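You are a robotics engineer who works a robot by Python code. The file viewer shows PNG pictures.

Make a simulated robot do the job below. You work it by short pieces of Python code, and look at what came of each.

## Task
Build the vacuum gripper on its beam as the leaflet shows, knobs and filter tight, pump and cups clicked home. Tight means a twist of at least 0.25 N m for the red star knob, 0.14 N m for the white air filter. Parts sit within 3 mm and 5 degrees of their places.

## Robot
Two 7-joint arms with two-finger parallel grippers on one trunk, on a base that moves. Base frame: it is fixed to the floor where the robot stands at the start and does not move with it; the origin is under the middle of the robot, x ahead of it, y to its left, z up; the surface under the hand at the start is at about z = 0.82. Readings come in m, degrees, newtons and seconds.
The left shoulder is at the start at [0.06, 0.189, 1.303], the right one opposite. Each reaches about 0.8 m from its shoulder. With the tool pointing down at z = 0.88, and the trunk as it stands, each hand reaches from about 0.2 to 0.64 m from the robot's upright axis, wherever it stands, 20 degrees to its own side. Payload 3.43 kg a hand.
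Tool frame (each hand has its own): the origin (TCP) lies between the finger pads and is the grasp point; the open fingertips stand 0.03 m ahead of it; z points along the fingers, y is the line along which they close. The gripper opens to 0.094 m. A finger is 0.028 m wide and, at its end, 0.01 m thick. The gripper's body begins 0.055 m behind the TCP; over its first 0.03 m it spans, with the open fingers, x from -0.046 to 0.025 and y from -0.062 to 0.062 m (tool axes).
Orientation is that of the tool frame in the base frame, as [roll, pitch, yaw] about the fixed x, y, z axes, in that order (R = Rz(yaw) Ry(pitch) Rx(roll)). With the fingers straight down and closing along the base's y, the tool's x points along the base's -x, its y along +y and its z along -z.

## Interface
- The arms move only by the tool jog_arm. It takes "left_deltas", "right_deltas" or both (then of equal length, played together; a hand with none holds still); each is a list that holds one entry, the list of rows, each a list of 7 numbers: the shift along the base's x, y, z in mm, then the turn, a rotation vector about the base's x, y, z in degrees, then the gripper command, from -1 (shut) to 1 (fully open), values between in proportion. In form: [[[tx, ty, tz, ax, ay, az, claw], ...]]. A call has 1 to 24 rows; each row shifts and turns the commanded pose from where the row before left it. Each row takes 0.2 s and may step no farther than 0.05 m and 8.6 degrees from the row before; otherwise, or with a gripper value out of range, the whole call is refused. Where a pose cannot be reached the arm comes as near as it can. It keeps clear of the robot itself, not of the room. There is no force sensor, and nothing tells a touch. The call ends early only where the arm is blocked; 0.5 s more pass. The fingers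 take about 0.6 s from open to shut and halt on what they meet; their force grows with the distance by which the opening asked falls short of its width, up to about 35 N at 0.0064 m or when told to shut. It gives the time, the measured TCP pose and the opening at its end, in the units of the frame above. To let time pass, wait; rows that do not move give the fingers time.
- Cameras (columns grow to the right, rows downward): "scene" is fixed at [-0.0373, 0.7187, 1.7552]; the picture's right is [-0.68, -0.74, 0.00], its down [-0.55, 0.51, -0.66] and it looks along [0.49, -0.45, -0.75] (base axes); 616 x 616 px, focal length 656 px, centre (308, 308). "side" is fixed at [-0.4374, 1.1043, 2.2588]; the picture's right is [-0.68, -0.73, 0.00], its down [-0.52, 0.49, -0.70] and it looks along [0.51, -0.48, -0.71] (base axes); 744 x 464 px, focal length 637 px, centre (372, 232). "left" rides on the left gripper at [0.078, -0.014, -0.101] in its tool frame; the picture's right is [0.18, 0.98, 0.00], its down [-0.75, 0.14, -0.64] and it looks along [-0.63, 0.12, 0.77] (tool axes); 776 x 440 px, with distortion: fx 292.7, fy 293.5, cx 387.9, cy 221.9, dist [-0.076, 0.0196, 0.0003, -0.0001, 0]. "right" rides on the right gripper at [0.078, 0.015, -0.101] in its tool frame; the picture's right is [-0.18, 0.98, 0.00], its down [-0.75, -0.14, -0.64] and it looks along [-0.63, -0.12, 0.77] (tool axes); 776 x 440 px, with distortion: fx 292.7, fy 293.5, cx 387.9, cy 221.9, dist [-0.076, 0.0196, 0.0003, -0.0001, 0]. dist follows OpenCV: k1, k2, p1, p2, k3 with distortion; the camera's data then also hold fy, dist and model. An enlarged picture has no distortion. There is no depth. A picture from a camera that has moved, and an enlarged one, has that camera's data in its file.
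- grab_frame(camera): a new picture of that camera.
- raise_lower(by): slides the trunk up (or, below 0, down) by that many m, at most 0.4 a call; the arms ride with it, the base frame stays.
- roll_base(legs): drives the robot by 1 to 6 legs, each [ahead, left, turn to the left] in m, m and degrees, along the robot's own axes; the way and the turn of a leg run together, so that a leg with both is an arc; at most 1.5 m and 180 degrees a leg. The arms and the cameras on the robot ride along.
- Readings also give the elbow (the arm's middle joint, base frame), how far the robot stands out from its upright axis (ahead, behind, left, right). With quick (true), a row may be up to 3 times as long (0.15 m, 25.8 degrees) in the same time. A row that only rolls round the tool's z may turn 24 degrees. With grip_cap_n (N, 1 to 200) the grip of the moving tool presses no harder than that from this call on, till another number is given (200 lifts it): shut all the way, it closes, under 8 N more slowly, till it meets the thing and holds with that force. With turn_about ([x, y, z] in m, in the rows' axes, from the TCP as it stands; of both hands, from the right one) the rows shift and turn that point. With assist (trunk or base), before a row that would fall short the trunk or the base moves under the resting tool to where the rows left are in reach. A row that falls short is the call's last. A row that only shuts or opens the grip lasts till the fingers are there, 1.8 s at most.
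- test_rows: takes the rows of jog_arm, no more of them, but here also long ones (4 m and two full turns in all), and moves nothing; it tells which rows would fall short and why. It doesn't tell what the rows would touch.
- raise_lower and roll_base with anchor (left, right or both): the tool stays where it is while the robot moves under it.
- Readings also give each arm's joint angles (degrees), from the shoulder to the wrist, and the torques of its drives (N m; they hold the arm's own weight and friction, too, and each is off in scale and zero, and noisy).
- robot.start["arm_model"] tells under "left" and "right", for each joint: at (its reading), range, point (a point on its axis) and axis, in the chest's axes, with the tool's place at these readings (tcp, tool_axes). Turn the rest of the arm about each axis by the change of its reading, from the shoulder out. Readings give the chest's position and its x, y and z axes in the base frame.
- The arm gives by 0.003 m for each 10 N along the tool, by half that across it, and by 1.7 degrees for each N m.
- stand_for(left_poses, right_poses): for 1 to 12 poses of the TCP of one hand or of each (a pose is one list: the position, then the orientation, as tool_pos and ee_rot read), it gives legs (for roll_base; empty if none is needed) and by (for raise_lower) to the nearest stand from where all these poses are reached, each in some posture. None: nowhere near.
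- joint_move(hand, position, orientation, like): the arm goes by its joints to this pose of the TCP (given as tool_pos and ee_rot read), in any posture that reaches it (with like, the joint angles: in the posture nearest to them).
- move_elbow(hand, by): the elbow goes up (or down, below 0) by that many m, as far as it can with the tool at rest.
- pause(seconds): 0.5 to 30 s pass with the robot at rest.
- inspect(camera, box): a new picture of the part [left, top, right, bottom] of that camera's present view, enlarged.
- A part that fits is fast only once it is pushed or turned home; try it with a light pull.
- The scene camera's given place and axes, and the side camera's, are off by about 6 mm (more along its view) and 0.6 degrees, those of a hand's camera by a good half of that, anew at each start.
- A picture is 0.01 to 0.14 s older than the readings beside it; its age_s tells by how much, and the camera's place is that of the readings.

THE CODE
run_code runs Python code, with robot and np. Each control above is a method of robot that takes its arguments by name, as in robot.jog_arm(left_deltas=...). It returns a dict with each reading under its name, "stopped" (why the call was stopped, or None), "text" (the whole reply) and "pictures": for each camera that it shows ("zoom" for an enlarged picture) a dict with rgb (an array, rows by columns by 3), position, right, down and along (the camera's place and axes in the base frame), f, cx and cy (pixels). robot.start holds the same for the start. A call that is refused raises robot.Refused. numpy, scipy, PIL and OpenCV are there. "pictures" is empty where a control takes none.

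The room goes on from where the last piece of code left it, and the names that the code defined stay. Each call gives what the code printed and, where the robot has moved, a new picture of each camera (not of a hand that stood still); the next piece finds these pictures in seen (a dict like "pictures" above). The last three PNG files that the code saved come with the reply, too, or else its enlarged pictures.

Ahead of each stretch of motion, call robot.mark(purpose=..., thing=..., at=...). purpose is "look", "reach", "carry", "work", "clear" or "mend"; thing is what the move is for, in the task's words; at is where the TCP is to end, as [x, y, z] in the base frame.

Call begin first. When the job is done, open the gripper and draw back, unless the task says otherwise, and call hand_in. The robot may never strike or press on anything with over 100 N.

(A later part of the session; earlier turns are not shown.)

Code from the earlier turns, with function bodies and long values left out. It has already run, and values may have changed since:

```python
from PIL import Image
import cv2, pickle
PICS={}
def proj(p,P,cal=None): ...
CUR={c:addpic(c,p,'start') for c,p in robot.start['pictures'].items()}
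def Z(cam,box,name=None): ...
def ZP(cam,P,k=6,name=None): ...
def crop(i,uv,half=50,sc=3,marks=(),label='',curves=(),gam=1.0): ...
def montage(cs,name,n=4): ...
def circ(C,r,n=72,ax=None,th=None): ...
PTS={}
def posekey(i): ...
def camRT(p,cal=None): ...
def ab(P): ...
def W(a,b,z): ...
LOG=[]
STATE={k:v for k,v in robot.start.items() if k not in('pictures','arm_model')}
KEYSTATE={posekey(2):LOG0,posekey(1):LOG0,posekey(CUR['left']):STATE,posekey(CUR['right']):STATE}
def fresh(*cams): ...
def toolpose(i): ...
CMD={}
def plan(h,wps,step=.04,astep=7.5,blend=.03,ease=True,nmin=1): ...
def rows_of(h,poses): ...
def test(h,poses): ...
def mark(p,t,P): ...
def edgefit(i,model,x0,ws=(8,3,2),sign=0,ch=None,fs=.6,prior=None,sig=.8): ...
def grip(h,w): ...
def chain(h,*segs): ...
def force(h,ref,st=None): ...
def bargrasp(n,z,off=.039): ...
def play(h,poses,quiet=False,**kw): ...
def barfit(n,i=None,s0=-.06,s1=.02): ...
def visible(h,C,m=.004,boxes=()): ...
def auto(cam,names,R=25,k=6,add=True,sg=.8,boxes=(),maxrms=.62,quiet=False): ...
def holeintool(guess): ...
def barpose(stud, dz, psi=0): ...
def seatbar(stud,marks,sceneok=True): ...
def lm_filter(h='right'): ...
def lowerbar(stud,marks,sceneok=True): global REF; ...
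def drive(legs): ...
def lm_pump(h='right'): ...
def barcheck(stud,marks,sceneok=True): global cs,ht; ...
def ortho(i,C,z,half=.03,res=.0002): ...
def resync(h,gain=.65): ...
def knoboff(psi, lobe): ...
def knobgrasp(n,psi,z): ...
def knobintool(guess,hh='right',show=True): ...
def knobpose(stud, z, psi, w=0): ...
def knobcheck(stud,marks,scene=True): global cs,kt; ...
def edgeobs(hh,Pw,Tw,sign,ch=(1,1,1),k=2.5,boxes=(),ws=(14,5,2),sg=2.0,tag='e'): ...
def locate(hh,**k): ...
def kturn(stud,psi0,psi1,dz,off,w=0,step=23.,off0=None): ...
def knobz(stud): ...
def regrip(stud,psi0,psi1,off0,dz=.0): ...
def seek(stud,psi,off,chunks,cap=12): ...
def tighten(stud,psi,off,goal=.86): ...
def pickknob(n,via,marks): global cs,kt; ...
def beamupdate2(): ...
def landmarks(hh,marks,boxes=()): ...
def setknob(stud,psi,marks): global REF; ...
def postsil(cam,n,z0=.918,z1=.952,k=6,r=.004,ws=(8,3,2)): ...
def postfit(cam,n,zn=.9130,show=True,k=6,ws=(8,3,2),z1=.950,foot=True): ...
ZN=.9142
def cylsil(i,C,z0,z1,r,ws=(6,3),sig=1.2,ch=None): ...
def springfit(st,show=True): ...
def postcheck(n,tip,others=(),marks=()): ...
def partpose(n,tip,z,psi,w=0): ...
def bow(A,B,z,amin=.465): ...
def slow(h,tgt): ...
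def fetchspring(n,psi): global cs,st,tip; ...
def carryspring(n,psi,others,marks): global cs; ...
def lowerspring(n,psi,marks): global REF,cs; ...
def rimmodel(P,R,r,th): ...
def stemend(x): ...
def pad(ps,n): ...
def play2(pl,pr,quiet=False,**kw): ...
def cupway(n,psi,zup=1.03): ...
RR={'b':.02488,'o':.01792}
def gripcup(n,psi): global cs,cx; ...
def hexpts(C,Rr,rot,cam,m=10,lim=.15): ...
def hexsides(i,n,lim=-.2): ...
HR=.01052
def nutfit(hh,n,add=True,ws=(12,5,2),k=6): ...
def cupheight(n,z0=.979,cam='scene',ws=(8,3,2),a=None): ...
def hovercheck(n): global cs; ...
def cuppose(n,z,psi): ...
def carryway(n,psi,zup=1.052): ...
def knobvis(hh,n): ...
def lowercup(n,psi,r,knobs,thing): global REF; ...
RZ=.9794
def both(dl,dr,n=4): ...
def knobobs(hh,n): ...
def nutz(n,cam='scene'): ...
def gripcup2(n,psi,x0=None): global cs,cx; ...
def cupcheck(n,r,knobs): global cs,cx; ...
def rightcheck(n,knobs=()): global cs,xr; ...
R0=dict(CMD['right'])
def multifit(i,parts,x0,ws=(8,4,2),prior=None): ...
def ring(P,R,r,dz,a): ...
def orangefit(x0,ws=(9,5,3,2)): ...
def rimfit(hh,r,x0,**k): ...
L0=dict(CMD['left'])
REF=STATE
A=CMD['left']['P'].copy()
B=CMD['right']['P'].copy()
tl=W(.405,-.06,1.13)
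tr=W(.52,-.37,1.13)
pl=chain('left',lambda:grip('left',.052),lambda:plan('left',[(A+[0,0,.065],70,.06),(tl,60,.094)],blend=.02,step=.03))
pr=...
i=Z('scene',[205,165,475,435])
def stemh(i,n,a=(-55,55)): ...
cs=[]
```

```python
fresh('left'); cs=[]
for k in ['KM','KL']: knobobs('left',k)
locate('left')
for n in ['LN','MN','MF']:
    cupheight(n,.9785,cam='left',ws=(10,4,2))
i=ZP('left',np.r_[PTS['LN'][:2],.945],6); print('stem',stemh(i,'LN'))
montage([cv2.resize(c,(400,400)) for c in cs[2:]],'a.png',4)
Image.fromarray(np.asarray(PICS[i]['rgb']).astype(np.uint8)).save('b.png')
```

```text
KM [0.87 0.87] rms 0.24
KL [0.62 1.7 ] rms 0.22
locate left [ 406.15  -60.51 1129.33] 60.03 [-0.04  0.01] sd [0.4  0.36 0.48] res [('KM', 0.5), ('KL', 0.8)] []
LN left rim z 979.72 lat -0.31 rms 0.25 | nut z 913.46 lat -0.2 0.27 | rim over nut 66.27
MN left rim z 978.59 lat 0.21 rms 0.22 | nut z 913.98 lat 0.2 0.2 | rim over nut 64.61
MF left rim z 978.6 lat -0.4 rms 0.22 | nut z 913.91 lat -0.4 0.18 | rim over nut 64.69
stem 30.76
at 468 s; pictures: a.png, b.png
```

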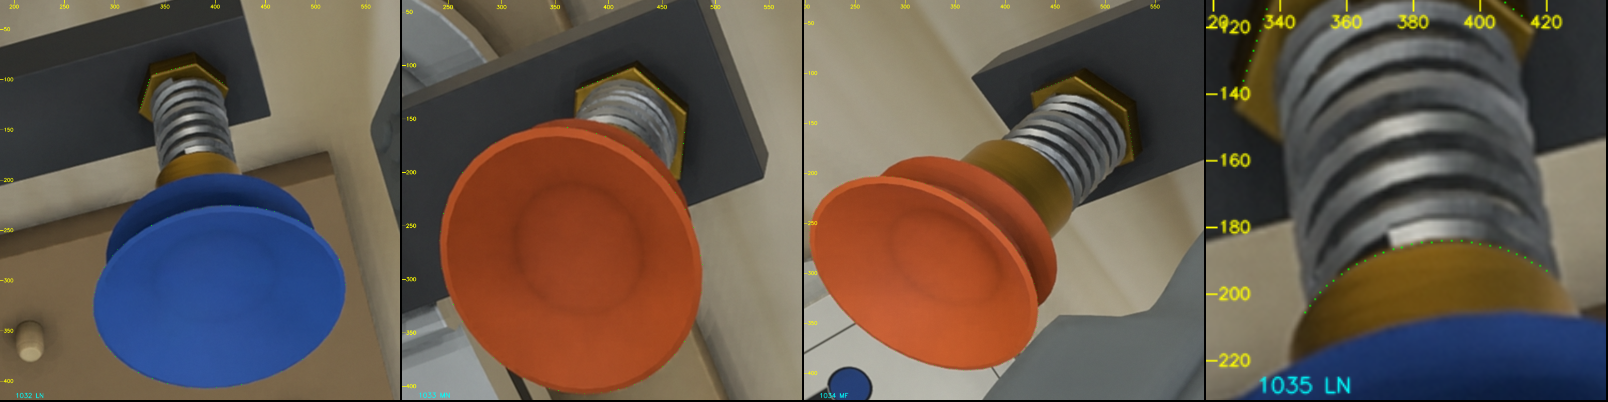

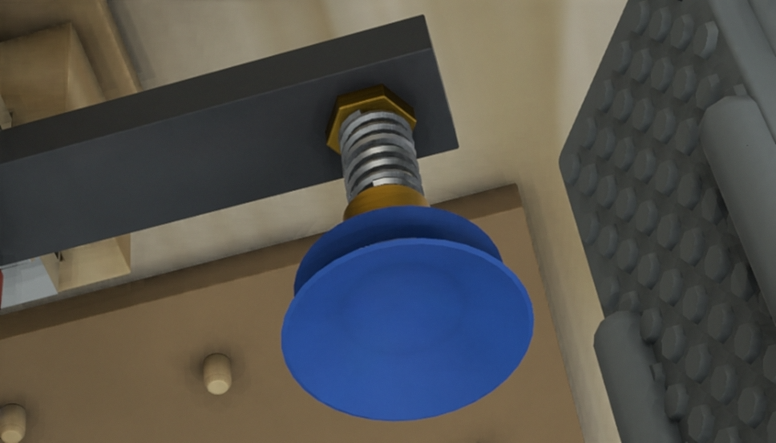

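```python
cs=[]
print('RF pressed',stemh(958,'RF',(0,60)),'pulled',stemh(970,'RF',(0,60)),'now',stemh(1028,'RF',(0,60)))
print('MN pressed',stemh(1001,'MN',(-60,30)),'now',stemh(1026,'MN',(-60,30)))
montage(cs,'a.png',6)
p=PICS[1028]; print({k:(v if np.isscalar(v) or v is None else type(v).__name__) for k,v in p.items()})
print({k:(ab(PTS[k])*1e3).round(1) for k in PTS if k.startswith('p')})
C=np.mean([PTS['pq%d'%k] for k in range(4)],0)
for i_,p in enumerate(PICS):
    if p['cam']=='scene' and p['f']>1500:
        u,v=proj(i_,C)
        if 60<u<556 and 60<v<556: print(i_,round(p['f']/656,1),p.get('st'),p.get('step'),p.get('name'),end=' | ')
print(); print(len(LOG), type(LOG[-1]), list(LOG[-1].keys())[:30] if isinstance(LOG[-1],dict) else '')
```

```text
RF pressed 29.48 pulled 29.48 now 29.44
MN pressed 29.19 now 29.21
{'position': 'ndarray', 'right': 'ndarray', 'down': 'ndarray', 'along': 'ndarray', 'f': 3961.1, 'cx': 163.1, 'cy': 978.4, 'age_s': 0.049, 'rgb': 'ndarray', 'cam': 'scene', 'id': 1028, 'tag': None, '_R': 'ndarray', '_k': 'tuple'}
{'pscr': array([ 746.7, -157. ,  840.4]), 'pw0': array([ 783.8, -184.6,  876.5]), 'pw1': array([ 765.9, -184.6,  876.5]), 'pw2': array([ 765.9, -224.7,  876.4]), 'pw3': array([ 783.8, -224.7,  876.4]), 'pq0': array([524.2,  39.7, 931.4]), 'pq1': array([506.2,  39.7, 931.4]), 'pq2': array([506.1,  -0.3, 931.4]), 'pq3': array([524.1,  -0.3, 931.4])}
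Traceback (most recent call last):
  File "code169", line 9, in <module>
    if p['cam']=='scene' and p['f']>1500:
       ~^^^^^^^
TypeError: 'int' object is not subscriptable
at 468 s; pictures: a.png
```

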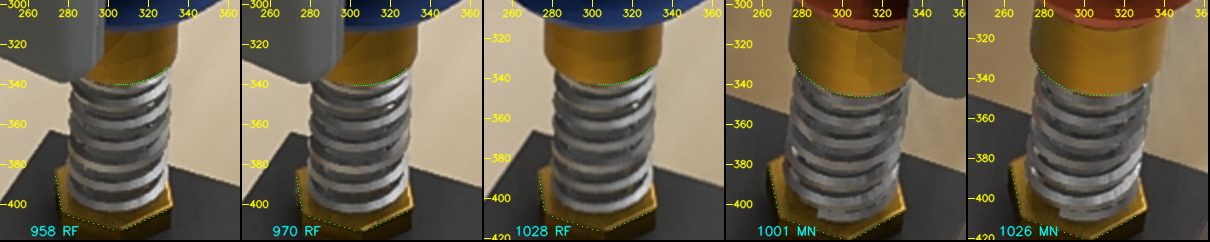

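```python
C=np.mean([PTS['pq%d'%k] for k in range(4)],0)
L=[]
for i_,p in PICS.items():
    if p['cam']=='scene' and p['f']>1500:
        u,v=proj(i_,C)
        if 60<u<556 and 60<v<556: L.append(i_); print(i_,round(p['f']/656,1),p.get('tag'),end=' | ')
print()
for i_,p in PICS.items():
    if p['cam'] in('left','right') and p['f']<400 and i_<420:
        P,R=toolpose(i_)
        if np.linalg.norm((P-C)[:2])<.02:
            s_=KEYSTATE.get(posekey(i_)); print(i_,p['cam'],(ab(P)*1e3).round(1),s_ and (s_['time'],s_[p['cam']+'_width']))
ims=[]
for i_ in L[:24]:
    f=PICS[i_]['f']/656; ims.append(cv2.resize(crop(i_,proj(i_,C-[0,0,.015]),half=int(32*f),sc=1),(220,220)))
montage(ims,'a.png',6)
```

```text
4 6.0 None | 8 6.0 None | 84 6.0 None | 122 6.0 None | 130 6.0 None | 134 6.0 None | 138 6.0 None | 142 6.0 None | 147 6.0 None | 168 6.0 None | 231 6.0 None | 288 6.0 None | 298 6.0 None | 310 3.5 None | 369 6.0 None | 377 6.0 None | 385 6.0 None | 397 3.0 None | 407 6.0 None | 427 6.0 None | 432 6.0 None | 435 6.0 None | 438 6.0 None | 441 6.0 None | 444 6.0 None | 457 6.0 None | 479 6.0 None | 484 6.0 None | 498 6.0 None | 500 6.0 None | 501 6.0 None | 545 6.0 None | 
117 right [514.   20.8 965.9] (13.4, 0.0292)
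126 right [515.6  18.7 944.5] (14.8, 0.0292)
131 right [515.1  19.4 937.3] (16.1, 0.0292)
135 right [515.   19.4 937.2] (16.7, 0.0292)
139 right [515.1  19.4 937.2] (17.7, 0.0292)
144 right [515.3  19.  937.4] (18.2, 0.0292)
at 468 s; pictures: a.png
```

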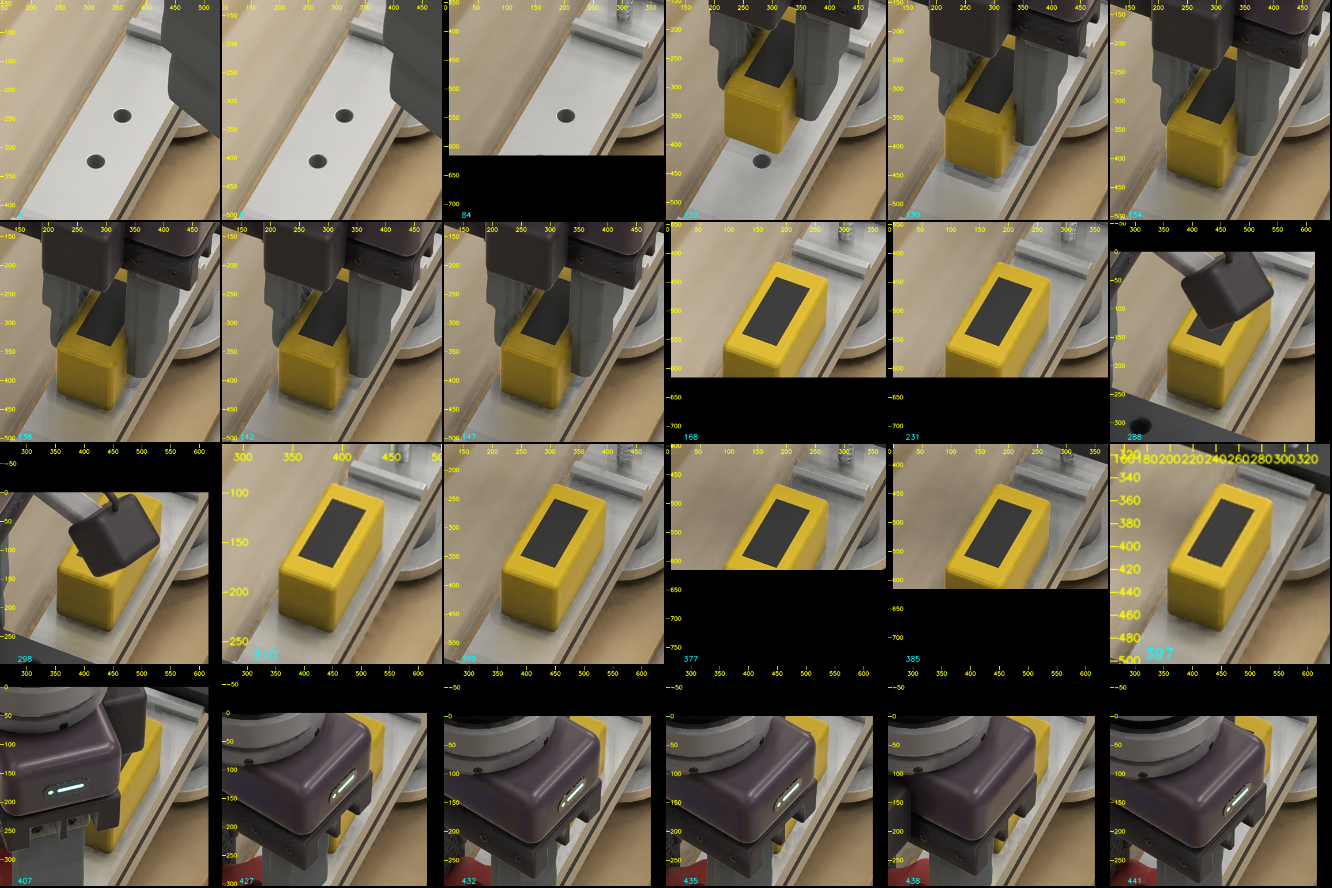

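```python
q0,q1,q2,q3=[PTS['pq%d'%k] for k in range(4)]
def pumph(i):
    t=camRT(PICS[i])[1]-q0; a0=np.arctan2(t[1],t[0]); w=np.array([-np.sin(a0),np.cos(a0),0]); f_=np.linspace(.1,.9,14)[:,None]
    Pp=np.vstack([q0+f_*(q1-q0),q3+(.5+.5*f_)*(q0-q3),q1+f_*.3*(q2-q1)]); T=np.vstack([np.repeat([(b-a)/np.linalg.norm(b-a)],14,0) for a,b in((q0,q1),(q3,q0),(q1,q2))])
    x,r,q=edgefit(i,lambda x:(Pp+[0,0,x[0]/1e3]+w*x[1]/1e3,T),[0,0],ws=(6,3,2),ch=[1,1,0])
    cs.append(cv2.resize(crop(i,proj(i,q0-[0,0,.014]),half=int(18*PICS[i]['f']/656),sc=1.5,curves=[q]),(300,300))); return x.round(2)
cs=[]; j=ZP('scene',C,6)
for i_ in(134,138,142,147,168,231,369,j): print(i_,pumph(i_))
montage(cs,'a.png',4)
```

```text
134 [ 0.28 -0.16]
138 [ 0.28 -0.14]
142 [ 0.34 -0.18]
147 [ 1.07 -0.13]
168 [ 0.74 -0.11]
231 [0.57 0.13]
369 [ 0.73 -0.06]
1036 [ 0.1  -0.11]
at 468 s; pictures: a.png
```

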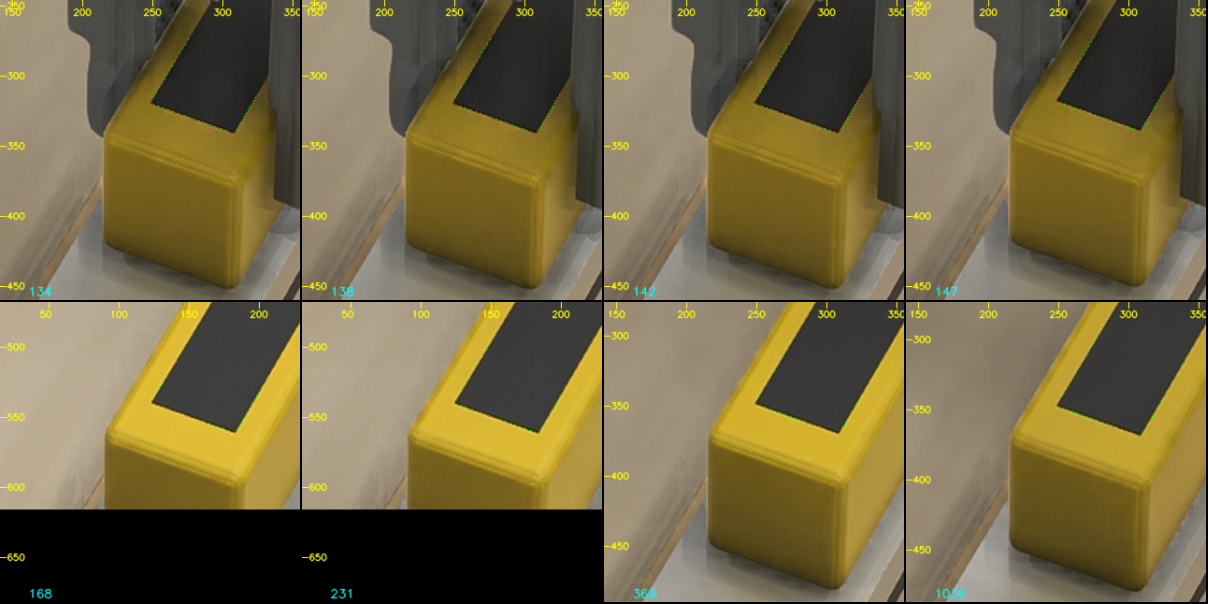

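```python
def towarp(i,j):
    a,b=PICS[i],PICS[j]; s=b['f']/a['f']; M=np.array([[s,0,b['cx']-s*a['cx']],[0,s,b['cy']-s*a['cy']]])
    return cv2.warpAffine(np.asarray(a['rgb']).astype(np.uint8),M,(616,616),flags=cv2.INTER_CUBIC)
ims={i_:towarp(i_,138) for i_ in(134,138,142,147,168,231,369,j)}
def G(im): 
    g=cv2.GaussianBlur(im.astype(np.float32).mean(2),(0,0),1.); return np.hypot(cv2.Sobel(g,cv2.CV_32F,1,0),cv2.Sobel(g,cv2.CV_32F,0,1))
def shift(a,b,box):
    x0,y0,x1,y1=box; r=cv2.matchTemplate(G(b)[y0-8:y1+8,x0-8:x1+8],G(a)[y0:y1,x0:x1],cv2.TM_CCOEFF_NORMED); r2=cv2.resize(r,None,fx=20,fy=20,interpolation=cv2.INTER_CUBIC)
    v,u=np.unravel_index(r2.argmax(),r2.shape); return np.round([(u+.5)/20-.5-8,(v+.5)/20-.5-8,r.max()],2)
B={'label':(240,300,318,348),'flange':(440,300,500,372)}
for i_ in ims: print(i_,{k:shift(ims[138],ims[i_],b) for k,b in B.items()})
o=[]
for i_ in(138,168,j):
    c=ims[i_].copy()
    for b in B.values(): cv2.rectangle(c,b[:2],b[2:],(0,255,0),1)
    o.append(c[150:520,180:560])
montage(o,'a.png',3)
```

```text
134 {'label': array([-0.07, -0.12,  1.  ]), 'flange': array([ 0.43, -0.22,  1.  ])}
138 {'label': array([-0.03, -0.03,  1.  ]), 'flange': array([ 0.43, -0.22,  1.  ])}
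142 {'label': array([-0.22, -0.22,  0.99]), 'flange': array([ 0.38, -0.22,  1.  ])}
147 {'label': array([ 0.22, -1.83,  0.99]), 'flange': array([ 0.38, -1.47,  0.97])}
168 {'label': array([ 0.28, -1.17,  0.98]), 'flange': array([ 0.43, -1.28,  0.99])}
231 {'label': array([ 1.12, -0.72,  0.98]), 'flange': array([ 0.62, -0.47,  0.96])}
369 {'label': array([ 0.43, -1.12,  0.98]), 'flange': array([-0.32, -0.67,  0.98])}
1036 {'label': array([0.28, 0.47, 0.96]), 'flange': array([-0.38,  0.47,  0.95])}
at 468 s; pictures: a.png
```

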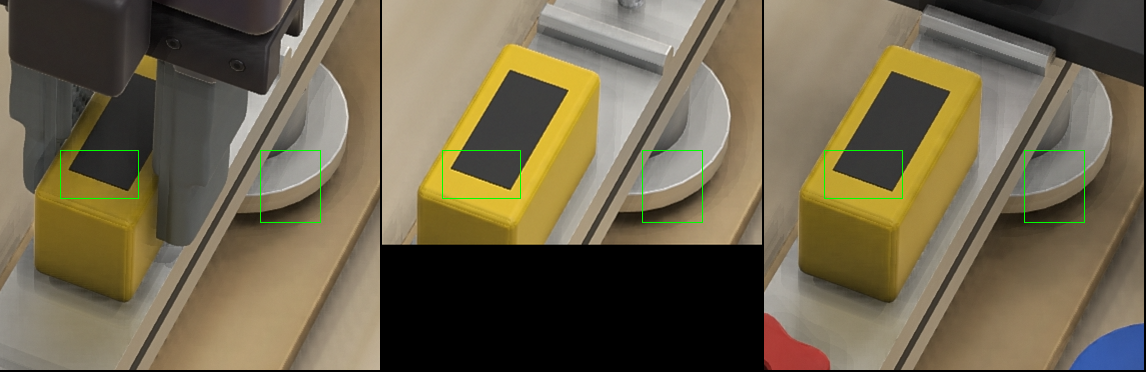

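```python
print({k:(ab(PTS[k])*1e3).round(2) for k in ['A1','A2','B1','B2','S1','S2','pw0','pq0'] if k in PTS})
print(sorted(PTS))
montage([np.asarray(PICS[j]['rgb']).astype(np.uint8)[200:520,180:500]],'a.png',1)
```

```text
{'A1': array([ 484.69, -390.85,  881.5 ]), 'A2': array([ 704.9 , -349.85,  881.5 ]), 'B1': array([ 366.31, -453.43,  881.5 ]), 'B2': array([ 586.15, -496.39,  881.5 ]), 'S1': array([ 934.41, -351.91,  881.5 ]), 'S2': array([ 943.61, -487.6 ,  881.5 ]), 'pw0': array([ 783.78, -184.59,  876.46]), 'pq0': array([524.17,  39.67, 931.4 ])}
['A1', 'A2', 'Ah', 'B1', 'B2', 'Bh', 'K1', 'K2', 'K3', 'KL', 'KM', 'KR', 'LF', 'LFf', 'LN', 'LNf', 'MF', 'MFf', 'MN', 'MNf', 'RF', 'RFf', 'RN', 'RNf', 'S1', 'S2', 'Sh', 'b1', 'b2', 'b3', 'b4', 'dome', 'filb', 'filc', 'filc2', 'g1', 'g2', 'g3', 'g4', 'g5', 'g6', 'hole1', 'hole2', 'nip', 'o1', 'o2', 'pq0', 'pq1', 'pq2', 'pq3', 'pscr', 'pw0', 'pw1', 'pw2', 'pw3', 's1', 's2', 's3', 's4', 's5', 's6', 'studL', 'studM', 'studR', 'th1', 'tscr']
at 468 s; pictures: a.png
```

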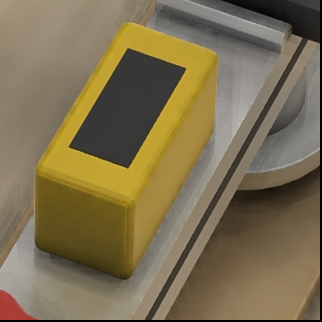

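```python
print({k:(ab(PTS[k])*1e3).round(2) for k in ['hole1','hole2','th1','pscr','nip','studL','filb'] if k in PTS})
# pump: near end face's lower edge and side's lower edge, against the beam top
cs=[]
Cc=np.mean([PTS['pq%d'%k] for k in range(4)],0); c_=ab(Cc)
def box(x,zb):
    hl,hw=x[0]/1e3,x[1]/1e3
    return [W(c_[0]+sa*hw,c_[1]+sb*hl,zb) for sa,sb in((1,1),(-1,1),(-1,-1),(1,-1))]
i=j
for hl,hw in((30,15),):
    V=box([hl,hw],.8970); U=box([hl,hw],.931); f_=np.linspace(0,1,25)[:,None]
    cu=[proj(i,a+f_*(b-a)) for a,b in((V[0],V[1]),(V[1],V[2]),(U[0],U[1]),(U[1],U[2]),(U[2],U[3]),(U[3],U[0]),(V[0],U[0]),(V[1],U[1]),(V[2],U[2]))]
    cs.append(crop(i,proj(i,Cc-[0,0,.015]),half=150,sc=3,curves=cu))
montage(cs,'a.png',1)
```

```text
{'hole1': array([515.09,  35.58, 895.09]), 'hole2': array([515.09,   3.65, 895.09]), 'th1': array([ 774.91, -220.82,  839.99]), 'pscr': array([ 746.73, -156.95,  840.36]), 'nip': array([ 515.38, -160.67,  906.8 ]), 'studL': array([515.28, 109.36, 923.02]), 'filb': array([ 515.38, -160.67,  909.1 ])}
at 468 s; pictures: a.png
```

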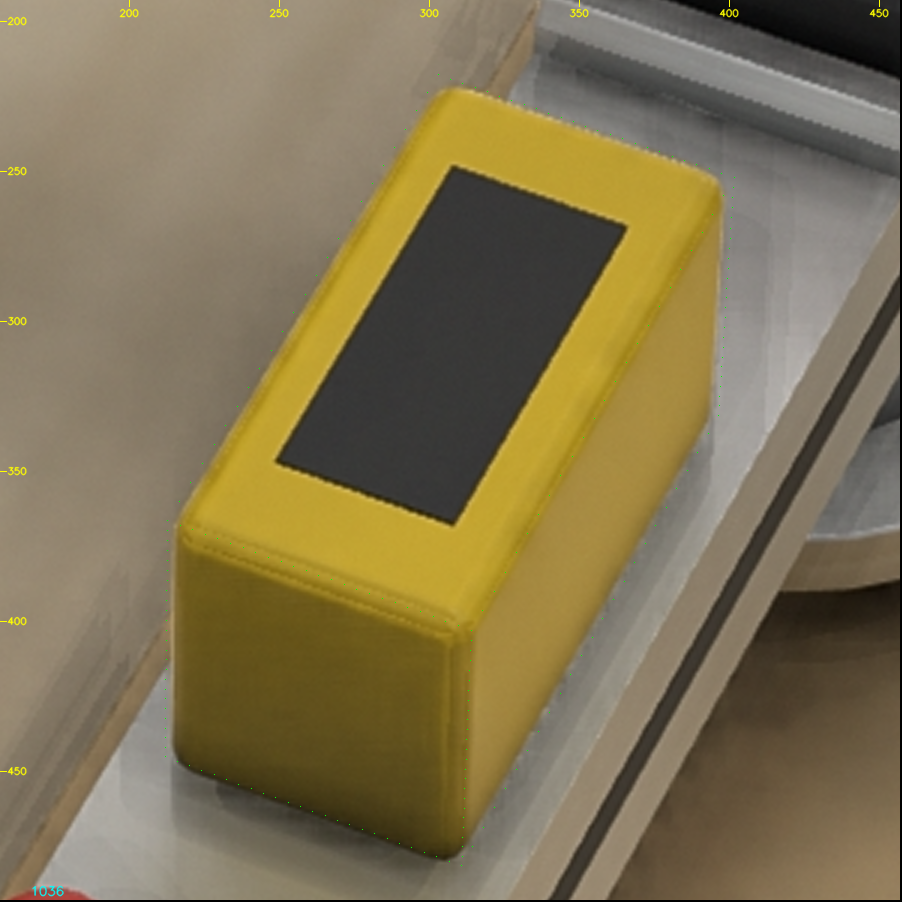

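```python
tl=np.r_[PTS['LN'][:2],RZ+.039]; tr=np.r_[PTS['RF'][:2],.978+.039]+(W(.0008,0,0)-W(0,0,0)); A=CMD['left']['P'].copy(); B=CMD['right']['P'].copy()
pl=chain('left',lambda:plan('left',[(np.r_[A[:2]+(tl[:2]-A[:2])*.85,1.06],55,.064),(tl+[0,0,.012],55,.062)],blend=.02,step=.032),slow('left',tl))
pr=chain('right',lambda:plan('right',[(np.r_[B[:2]+(tr[:2]-B[:2])*.85,1.06],-10,.064),(tr+[0,0,.012],-10,.062)],blend=.02,step=.032),slow('right',tr))
test('left',pl); test('right',pr)
assert all('every row' in robot.test_rows(**{k+'_deltas':[rows_of(k,p)]})['text'] for k,p in(('left',pl),('right',pr)))
mark('mend','blue cup',tl)
play2(pl,pr); fresh('left','right'); cs=[]
if knobvis('left','KL'): knobobs('left','KL')
locate('left',quiet=True); nutfit('left','LN',ws=(18,8,4,2)); P,R=locate('left')
xl,rms,i=rimfit('left',RR['b'],np.r_[R.T@(np.r_[PTS['LN'][:2],RZ]-P)*1e3,0,0],held=False); print('rim',(ab(P+R@xl[:3]/1e3)*1e3).round(2))
nutfit('right','RF',ws=(22,10,4,2)); P,R=locate('right')
xr,rms,i=rimfit('right',RR['b'],np.r_[R.T@(np.r_[PTS['RF'][:2],.978]-P)*1e3,0,0],held=False); print('rim',(ab(P+R@xr[:3]/1e3)*1e3).round(2))
montage([cv2.resize(c,(260,260)) for c in cs],'a.png',5)
```

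```text
11 rows: every row is in reach
11 rows: every row is in reach
t=471.1 left cmd [ 404.   110.  1018.4] 55.0 read-cmd [0.  1.4 0. ] 0.1 [ 0.11 -0.2 ] w 0.0623 q [23.3, 2.1, 66.2, 109.8, 7.3, 1.8, 33.4] tau [-0.1, -6.71, -7.02, -0.95, -0.05, -0.04, -0.05]
t=471.1 right cmd [ 627.3 -250.1 1017. ] -10.0 read-cmd [-2.3  0.4  0.7] 0.1 [ 0.08 -0.12] w 0.0627 q [-16.5, 49.0, 31.3, 58.3, -0.2, 41.0, 17.5] tau [1.32, -15.04, -9.6, -3.5, -0.02, -0.04, 0.35]
nut LN [2, 3, 4, 5] [0.16 0.52] rms 0.23
locate left [ 405.06  111.34 1018.49] 55.08 [ 0.05 -0.23] sd [0.27 0.33 0.56] res [('LNf', 0.1)] []
rim left [ 1.17  0.6  39.09 -0.32 -0.4 ] rms 0.2
rim [403.93 110.57 979.41]
nut RF [1, 2, 3] [-0.78  1.35] rms 0.23
locate right [ 624.73 -248.68 1017.39] -9.84 [ 0.15 -0.1 ] sd [0.34 0.28 0.57] res [('RFf', 0.0)] []
rim right [-2.48 -1.09 40.07 -0.02 -0.01] rms 0.22
rim [ 627.09 -250.25  977.33]
at 471 s; pictures: scene, right, left, side, a.png
```

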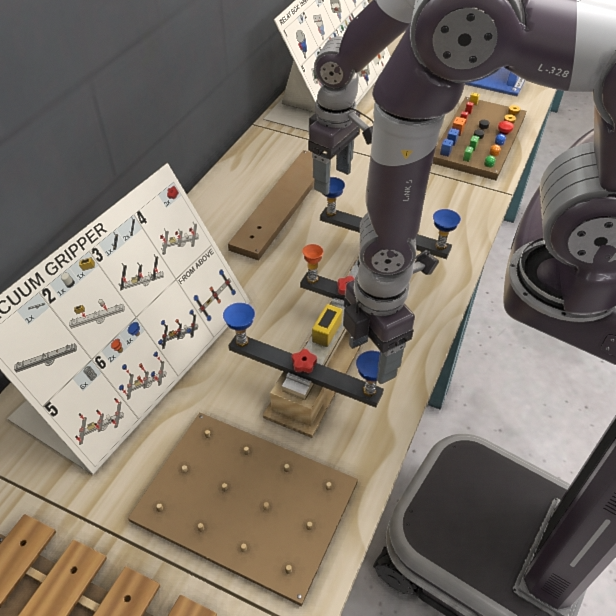

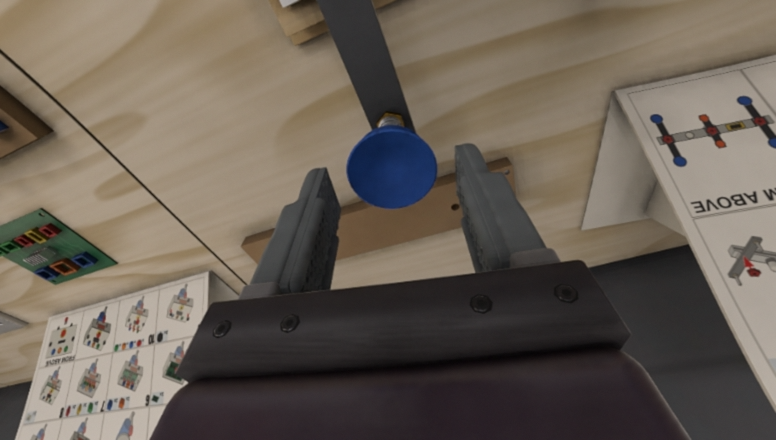

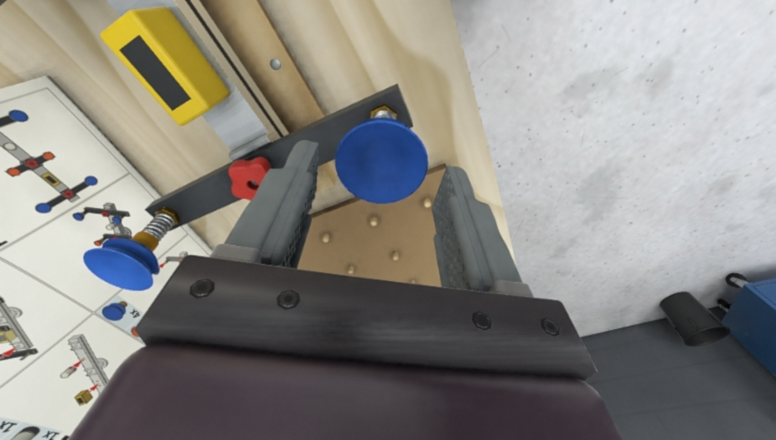

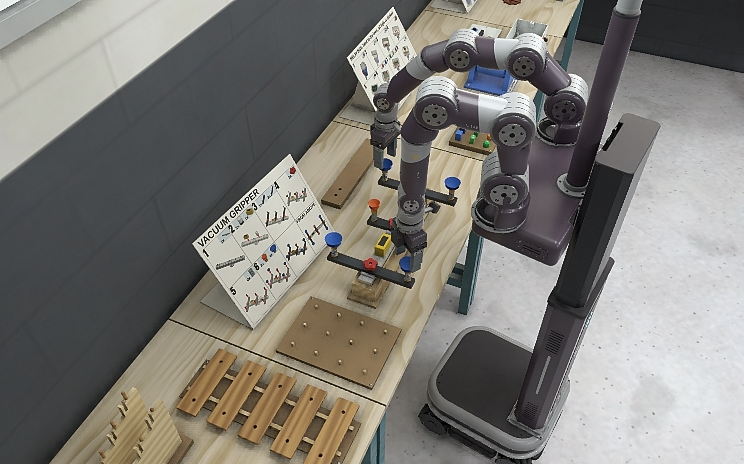

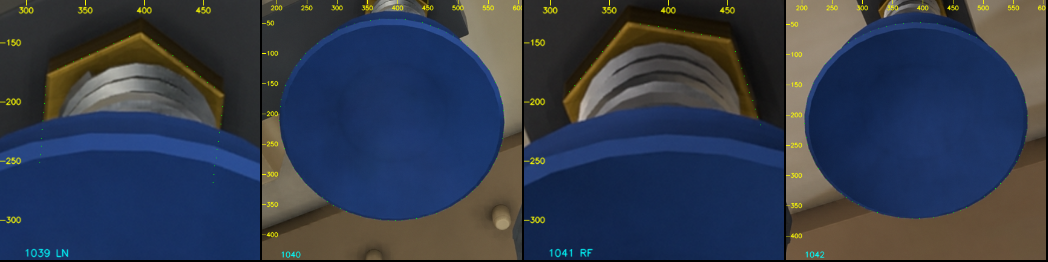

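```python
P,R=toolpose(CUR['left']); gl=CMD['left']['P']+R@np.r_[xl[:2]*.6,xl[2]-15]/1e3
P,R=toolpose(CUR['right']); gr=CMD['right']['P']+R@np.r_[xr[:2]*.6,xr[2]-15]/1e3
mark('mend','blue cup',gl)
play2(plan('left',[(gl,55,.057)],step=.007),plan('right',[(gr,-10,.057)],step=.007)); REF1=STATE; fresh('left','right'); cs=[]
xl,rms,i=rimfit('left',RR['b'],[0,0,15,0,0],ws=(12,6,3,2)); xr,rms,i=rimfit('right',RR['b'],[-.5,0,15,0,0],ws=(12,6,3,2))
montage([cv2.resize(c,(330,330)) for c in cs],'a.png',5)
```

```text
t=472.8 left cmd [403.3 109.6 994.3] 55.0 read-cmd [ 1.3 -0.8 -0.9] 0.1 [-0.31 -0.27] w 0.0569 q [22.9, 3.1, 73.6, 102.4, 9.5, 1.2, 31.7] tau [0.04, -7.42, -6.86, -0.96, -0.03, -0.06, -0.04]
t=472.8 right cmd [ 628.7 -251.1  991.9] -10.0 read-cmd [-0.2 -0.3  0.6] 0.1 [-0.35 -0.24] w 0.0576 q [-16.3, 53.9, 30.5, 55.2, -0.3, 40.5, 17.4] tau [1.46, -15.63, -9.36, -2.92, -0.08, -0.09, 0.36]
rim left [-0.73  1.04 14.41  0.04 -0.61] rms 0.19
rim right [ 1.21  0.41 14.76 -0.21 -0.43] rms 0.2
at 473 s; pictures: scene, right, left, side, a.png
```

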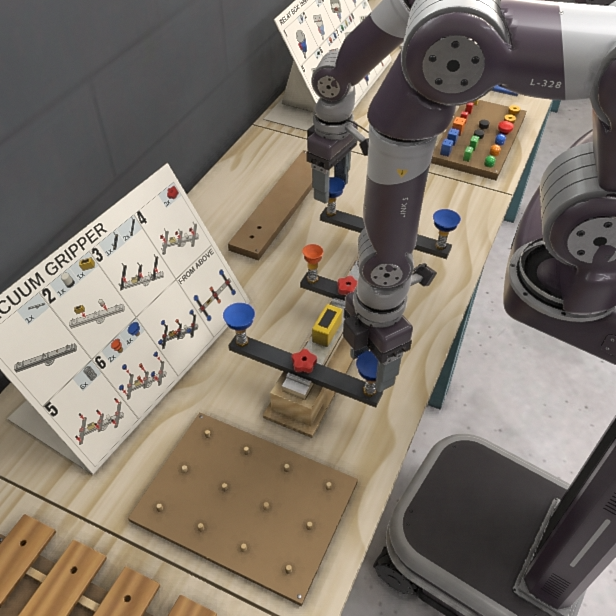

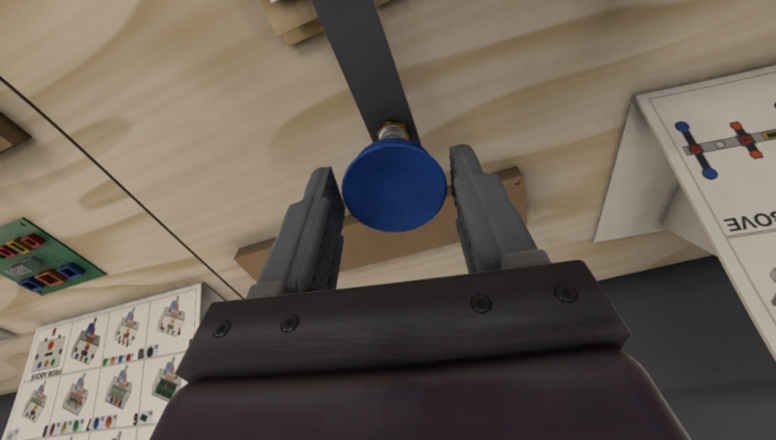

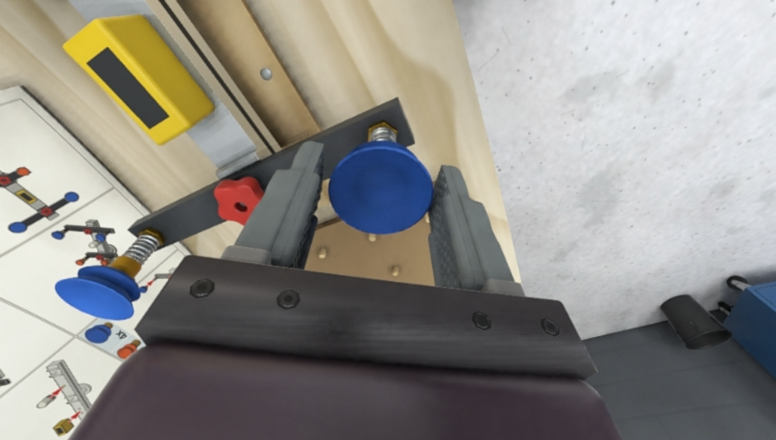

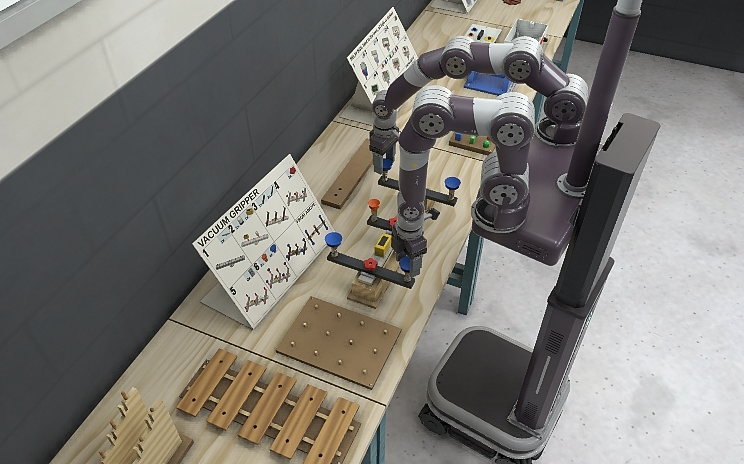

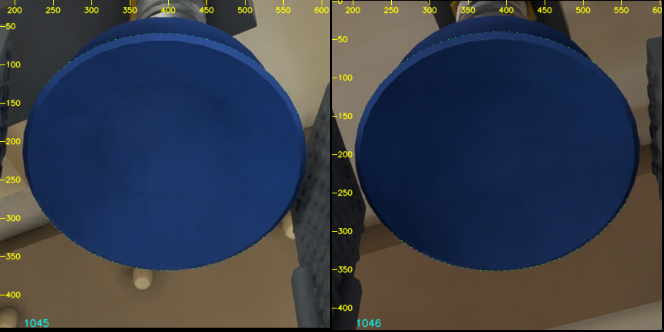

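```python
a,b=CMD['left'],CMD['right']
play2([(a['P']+a['R']@[0,.0008,0],a['R'],0)],[(b['P']+b['R']@[0,.0003,0],b['R'],0)],quiet=True); force('left',REF1); force('right',REF1)
L0=dict(CMD['left']); R0=dict(CMD['right']); z0={k:STATE[k+'_tool_pos'][2] for k in('left','right')}
mark('mend','blue cup',L0['P']-[0,0,.002])
pl=[(L0['P']+[0,0,z/1e3],L0['R'],0) for z in(-2,-4.3,-6.6,-8.8,-10.6,-11.2)]; pr=[(R0['P']+[0,0,z/1e3],R0['R'],0) for z in(-1.5,-4.2,-7,-9.7,-12,-12.8)]
play2(pl,pr); force('left',REF1); force('right',REF1); print({k:round((STATE[k+'_tool_pos'][2]-z0[k])*1e3,2) for k in z0})
fresh('scene','left'); cs=[]; print('LN stem over nut',stemh(ZP('scene',np.r_[PTS['LN'][:2],.95],6),'LN'))
xl,rms,i=rimfit('left',RR['b'],[-.7,0,14.4,0,-.5],ws=(10,6,3,2))
for n in ['RN','RF','LN','LF']: nutz(n)
montage([cv2.resize(c,(220,220)) for c in cs],'a.png',6)
```

```text
force on tool (a,b,z) [ 1.7 -2.2 -0.9] Mz 0.0 dtau [ 0.45  0.97 -0.2   0.63 -0.03  0.06  0.01]
  force on tool (a,b,z) [ 0.3 -1.6  2.6] Mz 0.05 dtau [-0.73  1.79  1.26  0.75  0.25  0.33  0.05]
t=475.1 left cmd [402.6 110.  983.1] 55.0 read-cmd [-0.5 -0.5  9.1] 0.1 [ 0.16 -0.11] w 0.0474 q [22.9, 3.3, 74.5, 101.1, 9.7, 1.0, 31.5] tau [0.45, 0.86, -0.84, 1.25, 0.01, 0.11, -0.06]
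t=475.1 right cmd [ 628.7 -250.8  979.1] -10.0 read-cmd [-0.3 -0.3 13.5] 0.1 [ 0.46 -0.28] w 0.0476 q [-16.3, 54.6, 30.3, 54.5, -0.3, 40.1, 17.4] tau [1.97, -2.98, -0.03, 1.5, -0.48, 0.03, 0.44]
  force on tool (a,b,z) [ 2.  -1.8 30.3] Mz -0.01 dtau [ 0.41  8.28  6.02  2.21  0.04  0.17 -0.02]
  force on tool (a,b,z) [-3.   0.8 26. ] Mz 0.07 dtau [ 0.51 12.65  9.33  4.42 -0.4   0.12  0.08]
{'left': -1.5, 'right': -0.1}
LN stem over nut 29.21
rim left [-0.44  0.06 14.54 -0.23 -0.25] rms 0.2
RN nut dz,lat [ 0.07 -0.48] 0.11
RF nut dz,lat [-0.6  -0.44] 0.07
LN nut dz,lat [-0.18  0.21] 0.15
LF nut dz,lat [-0.5  0.1] 0.02
at 475 s; pictures: scene, right, left, side, a.png
```

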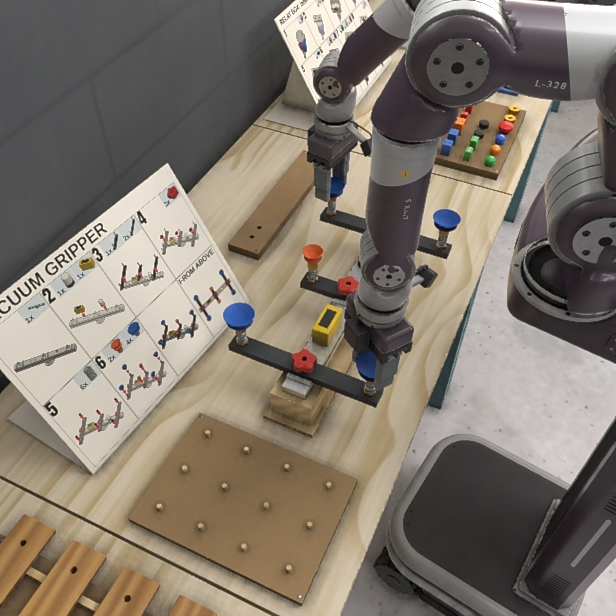

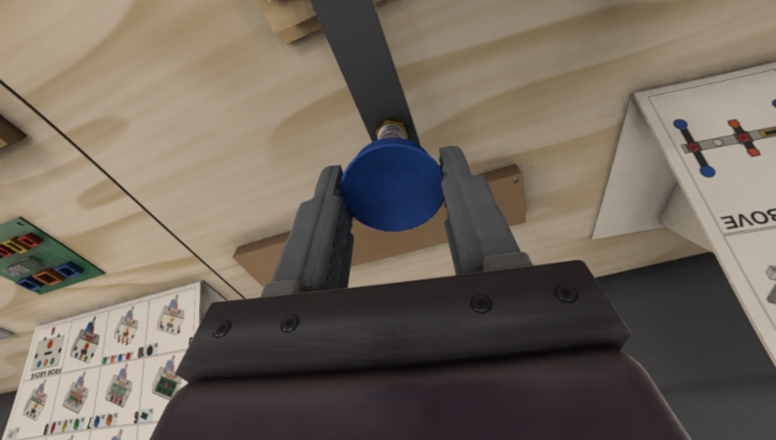

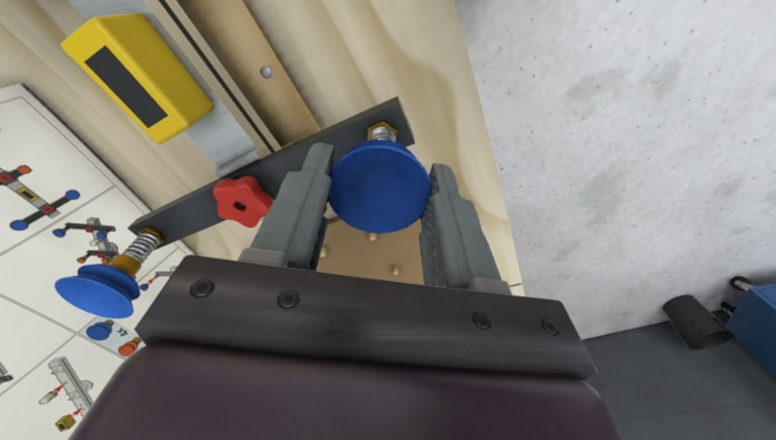

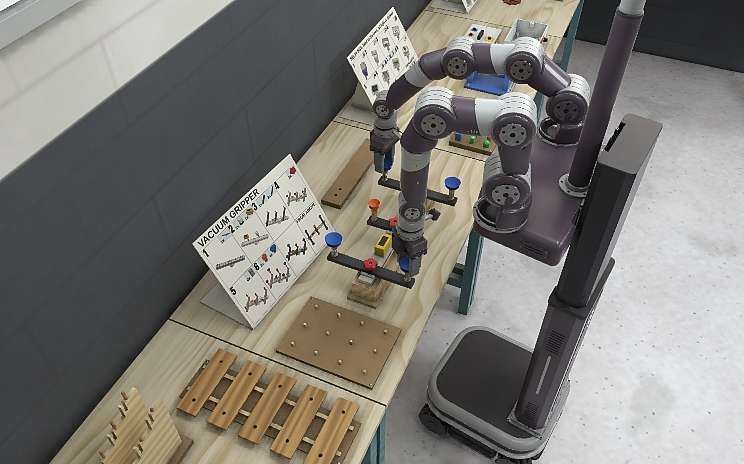

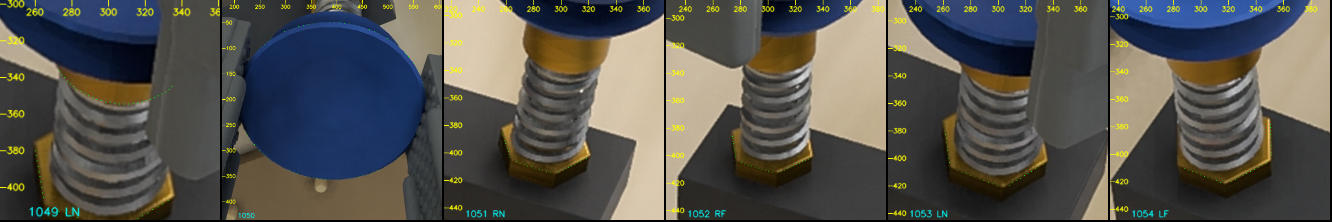

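```python
pl=[(L0['P']+[0,0,z/1e3],L0['R'],0) for z in(-9,-6.5,-4,-1.9)]; pr=[(R0['P']+[0,0,z/1e3],R0['R'],0) for z in(-9.8,-6.5,-3.2,-.5)]
play2(pl,pr,quiet=True); force('left',REF1); force('right',REF1)
fresh('scene'); cs=[]; print('LN stem over nut, eased off',stemh(ZP('scene',np.r_[PTS['LN'][:2],.95],6),'LN',(-55,15)))
mark('clear','blue cups',CMD['left']['P']+[0,0,.06])
play2(grip('left',.066),grip('right',.066))
fresh('scene','left'); print('LN stem over nut, open',stemh(ZP('scene',np.r_[PTS['LN'][:2],.95],6),'LN',(-55,15)),'(before the mend',stemh(1024,'LN',(-55,15)),')')
print({n:stemh(ZP('scene',np.r_[PTS[n][:2],.95],6),n) for n in['LF','MF','RN']})
montage([cv2.resize(c,(220,220)) for c in cs],'a.png',6)
```

```text
force on tool (a,b,z) [ 1.1 -3.3  1.6] Mz -0.01 dtau [ 0.9   0.66  1.21  0.54  0.07  0.53 -0.07]
  force on tool (a,b,z) [-1.1  0.9  1.8] Mz 0.06 dtau [ 0.41  1.26  0.72  0.25 -0.47  0.25  0.08]
LN stem over nut, eased off 29.23
t=476.8 left cmd [402.6 110.  992.4] 55.0 read-cmd [-0.6  0.3  0.7] 0.1 [ 0.02 -0.14] w 0.0656 q [23.4, 1.0, 76.4, 101.0, 9.9, 1.5, 30.9] tau [-0.41, -6.53, -7.24, -0.63, -0.11, -0.17, 0.01]
t=476.8 right cmd [ 628.7 -250.8  991.4] -10.0 read-cmd [-1.2 -1.3  0.9] 0.0 [-0.02 -0.1 ] w 0.0654 q [-16.1, 53.9, 30.6, 55.4, -0.1, 40.3, 17.0] tau [1.25, -15.28, -9.43, -3.04, -0.02, -0.09, 0.37]
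LN stem over nut, open 29.26 (before the mend 30.05 )
{'LF': np.float64(29.47), 'MF': np.float64(29.37), 'RN': np.float64(29.27)}
at 477 s; pictures: scene, right, left, side, a.png
```

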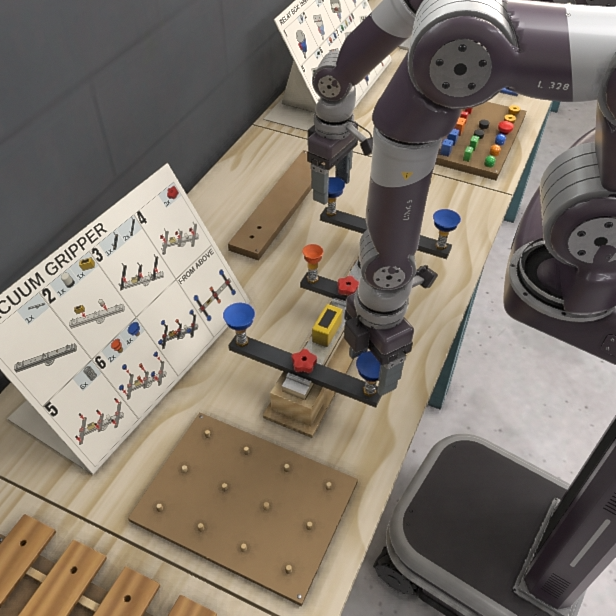

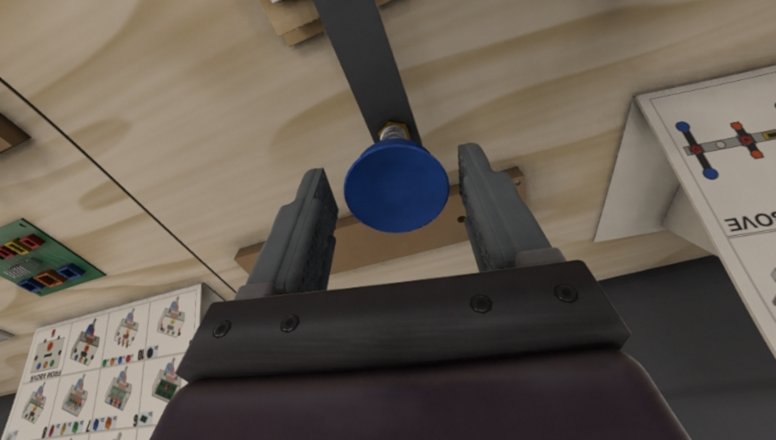

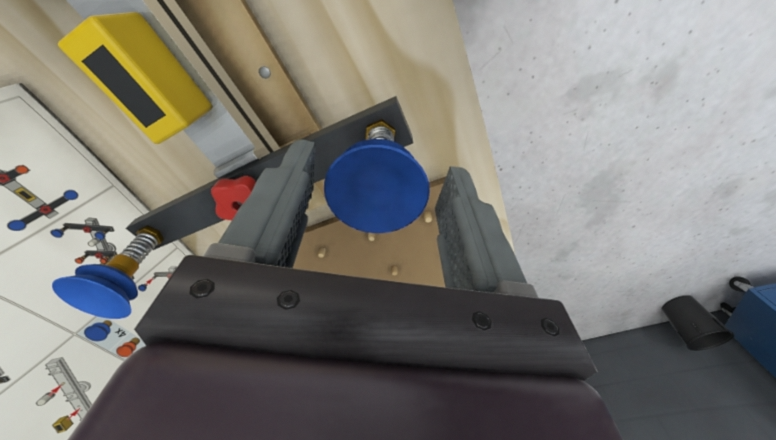

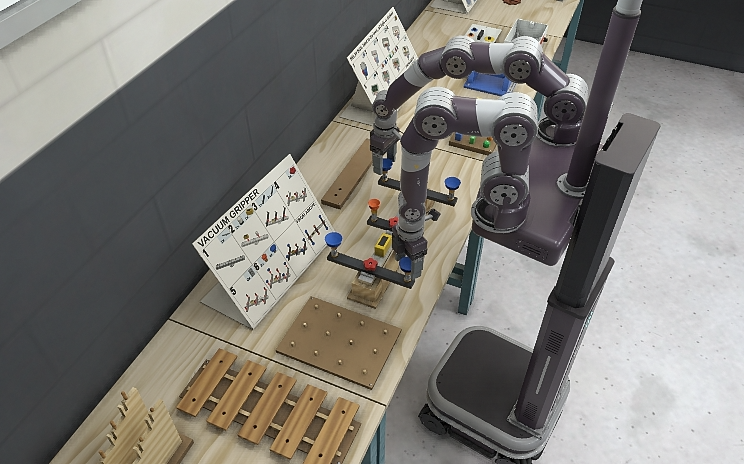

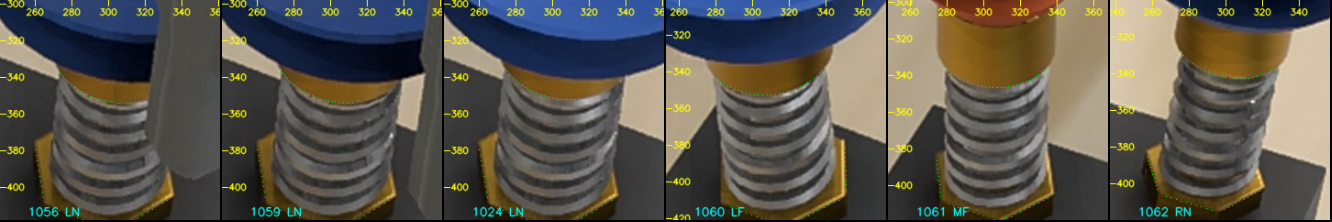

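```python
A=CMD['left']['P'].copy(); B=CMD['right']['P'].copy(); tl=W(.405,-.02,1.13); tr=W(.54,-.35,1.13)
pl=plan('left',[(A+[0,0,.07],55,.072),(tl,58,.094)],blend=.02,step=.028)
pr=plan('right',[(B+[0,0,.07],-10,.072),(tr,-10,.094)],blend=.02,step=.028)
assert all('every row' in robot.test_rows(**{k+'_deltas':[rows_of(k,p)]})['text'] for k,p in(('left',pl),('right',pr)))
mark('clear','vacuum gripper',tl)
play2(pl,pr); fresh()
cs=[]
print({n:stemh(ZP('scene',np.r_[PTS[n][:2],.95],6),n) for n in['LN','LF','MN','MF','RN','RF']})
c1=cs; cs=[]
for n in ['LN','LF','MN','MF','RN','RF']: cupheight(n,.9785)
montage([cv2.resize(c,(220,220)) for c in c1+cs],'a.png',6)
i=Z('scene',[205,165,475,435]); Image.fromarray(np.asarray(PICS[i]['rgb']).astype(np.uint8)).resize((900,900),Image.LANCZOS).save('b.png')
```

```text
t=479.9 left cmd [ 405.  -20. 1130.] 58.0 read-cmd [ 1.1 -2.3 -2.6] 0.3 [ 0.2  -0.24] w 0.0926 q [-12.4, -11.3, 46.5, 123.6, 0.6, 20.9, 79.1] tau [0.0, -5.09, -7.29, -2.89, -0.02, -0.08, -0.02]
t=479.9 right cmd [ 540. -350. 1130.] -10.0 read-cmd [-3.7 -0.2 -1.3] 0.0 [ 0.1  -0.02] w 0.0928 q [-3.9, 17.4, 37.9, 84.9, -0.2, 39.7, 5.1] tau [0.75, -11.49, -9.23, -3.02, -0.06, 0.01, 0.42]
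{'LN': np.float64(29.25), 'LF': np.float64(29.43), 'MN': np.float64(29.2), 'MF': np.float64(29.41), 'RN': np.float64(26.74), 'RF': np.float64(29.52)}
LN scene rim z 978.8 lat 0.08 rms 0.43 | nut z 914.19 lat 0.19 0.14 | rim over nut 64.61
LF scene rim z 978.39 lat -0.04 rms 0.28 | nut z 913.65 lat 0.1 0.07 | rim over nut 64.74
MN scene rim z 978.82 lat -0.24 rms 0.2 | nut z 914.07 lat -0.14 0.05 | rim over nut 64.74
MF scene rim z 978.24 lat -0.31 rms 0.19 | nut z 913.39 lat -0.28 0.16 | rim over nut 64.85
RN scene rim z 978.88 lat -0.77 rms 0.22 | nut z 914.2 lat -0.92 0.51 | rim over nut 64.68
RF scene rim z 978.54 lat -0.56 rms 0.27 | nut z 913.66 lat -0.48 0.03 | rim over nut 64.88
at 480 s; pictures: scene, right, left, side, a.png, b.png
```

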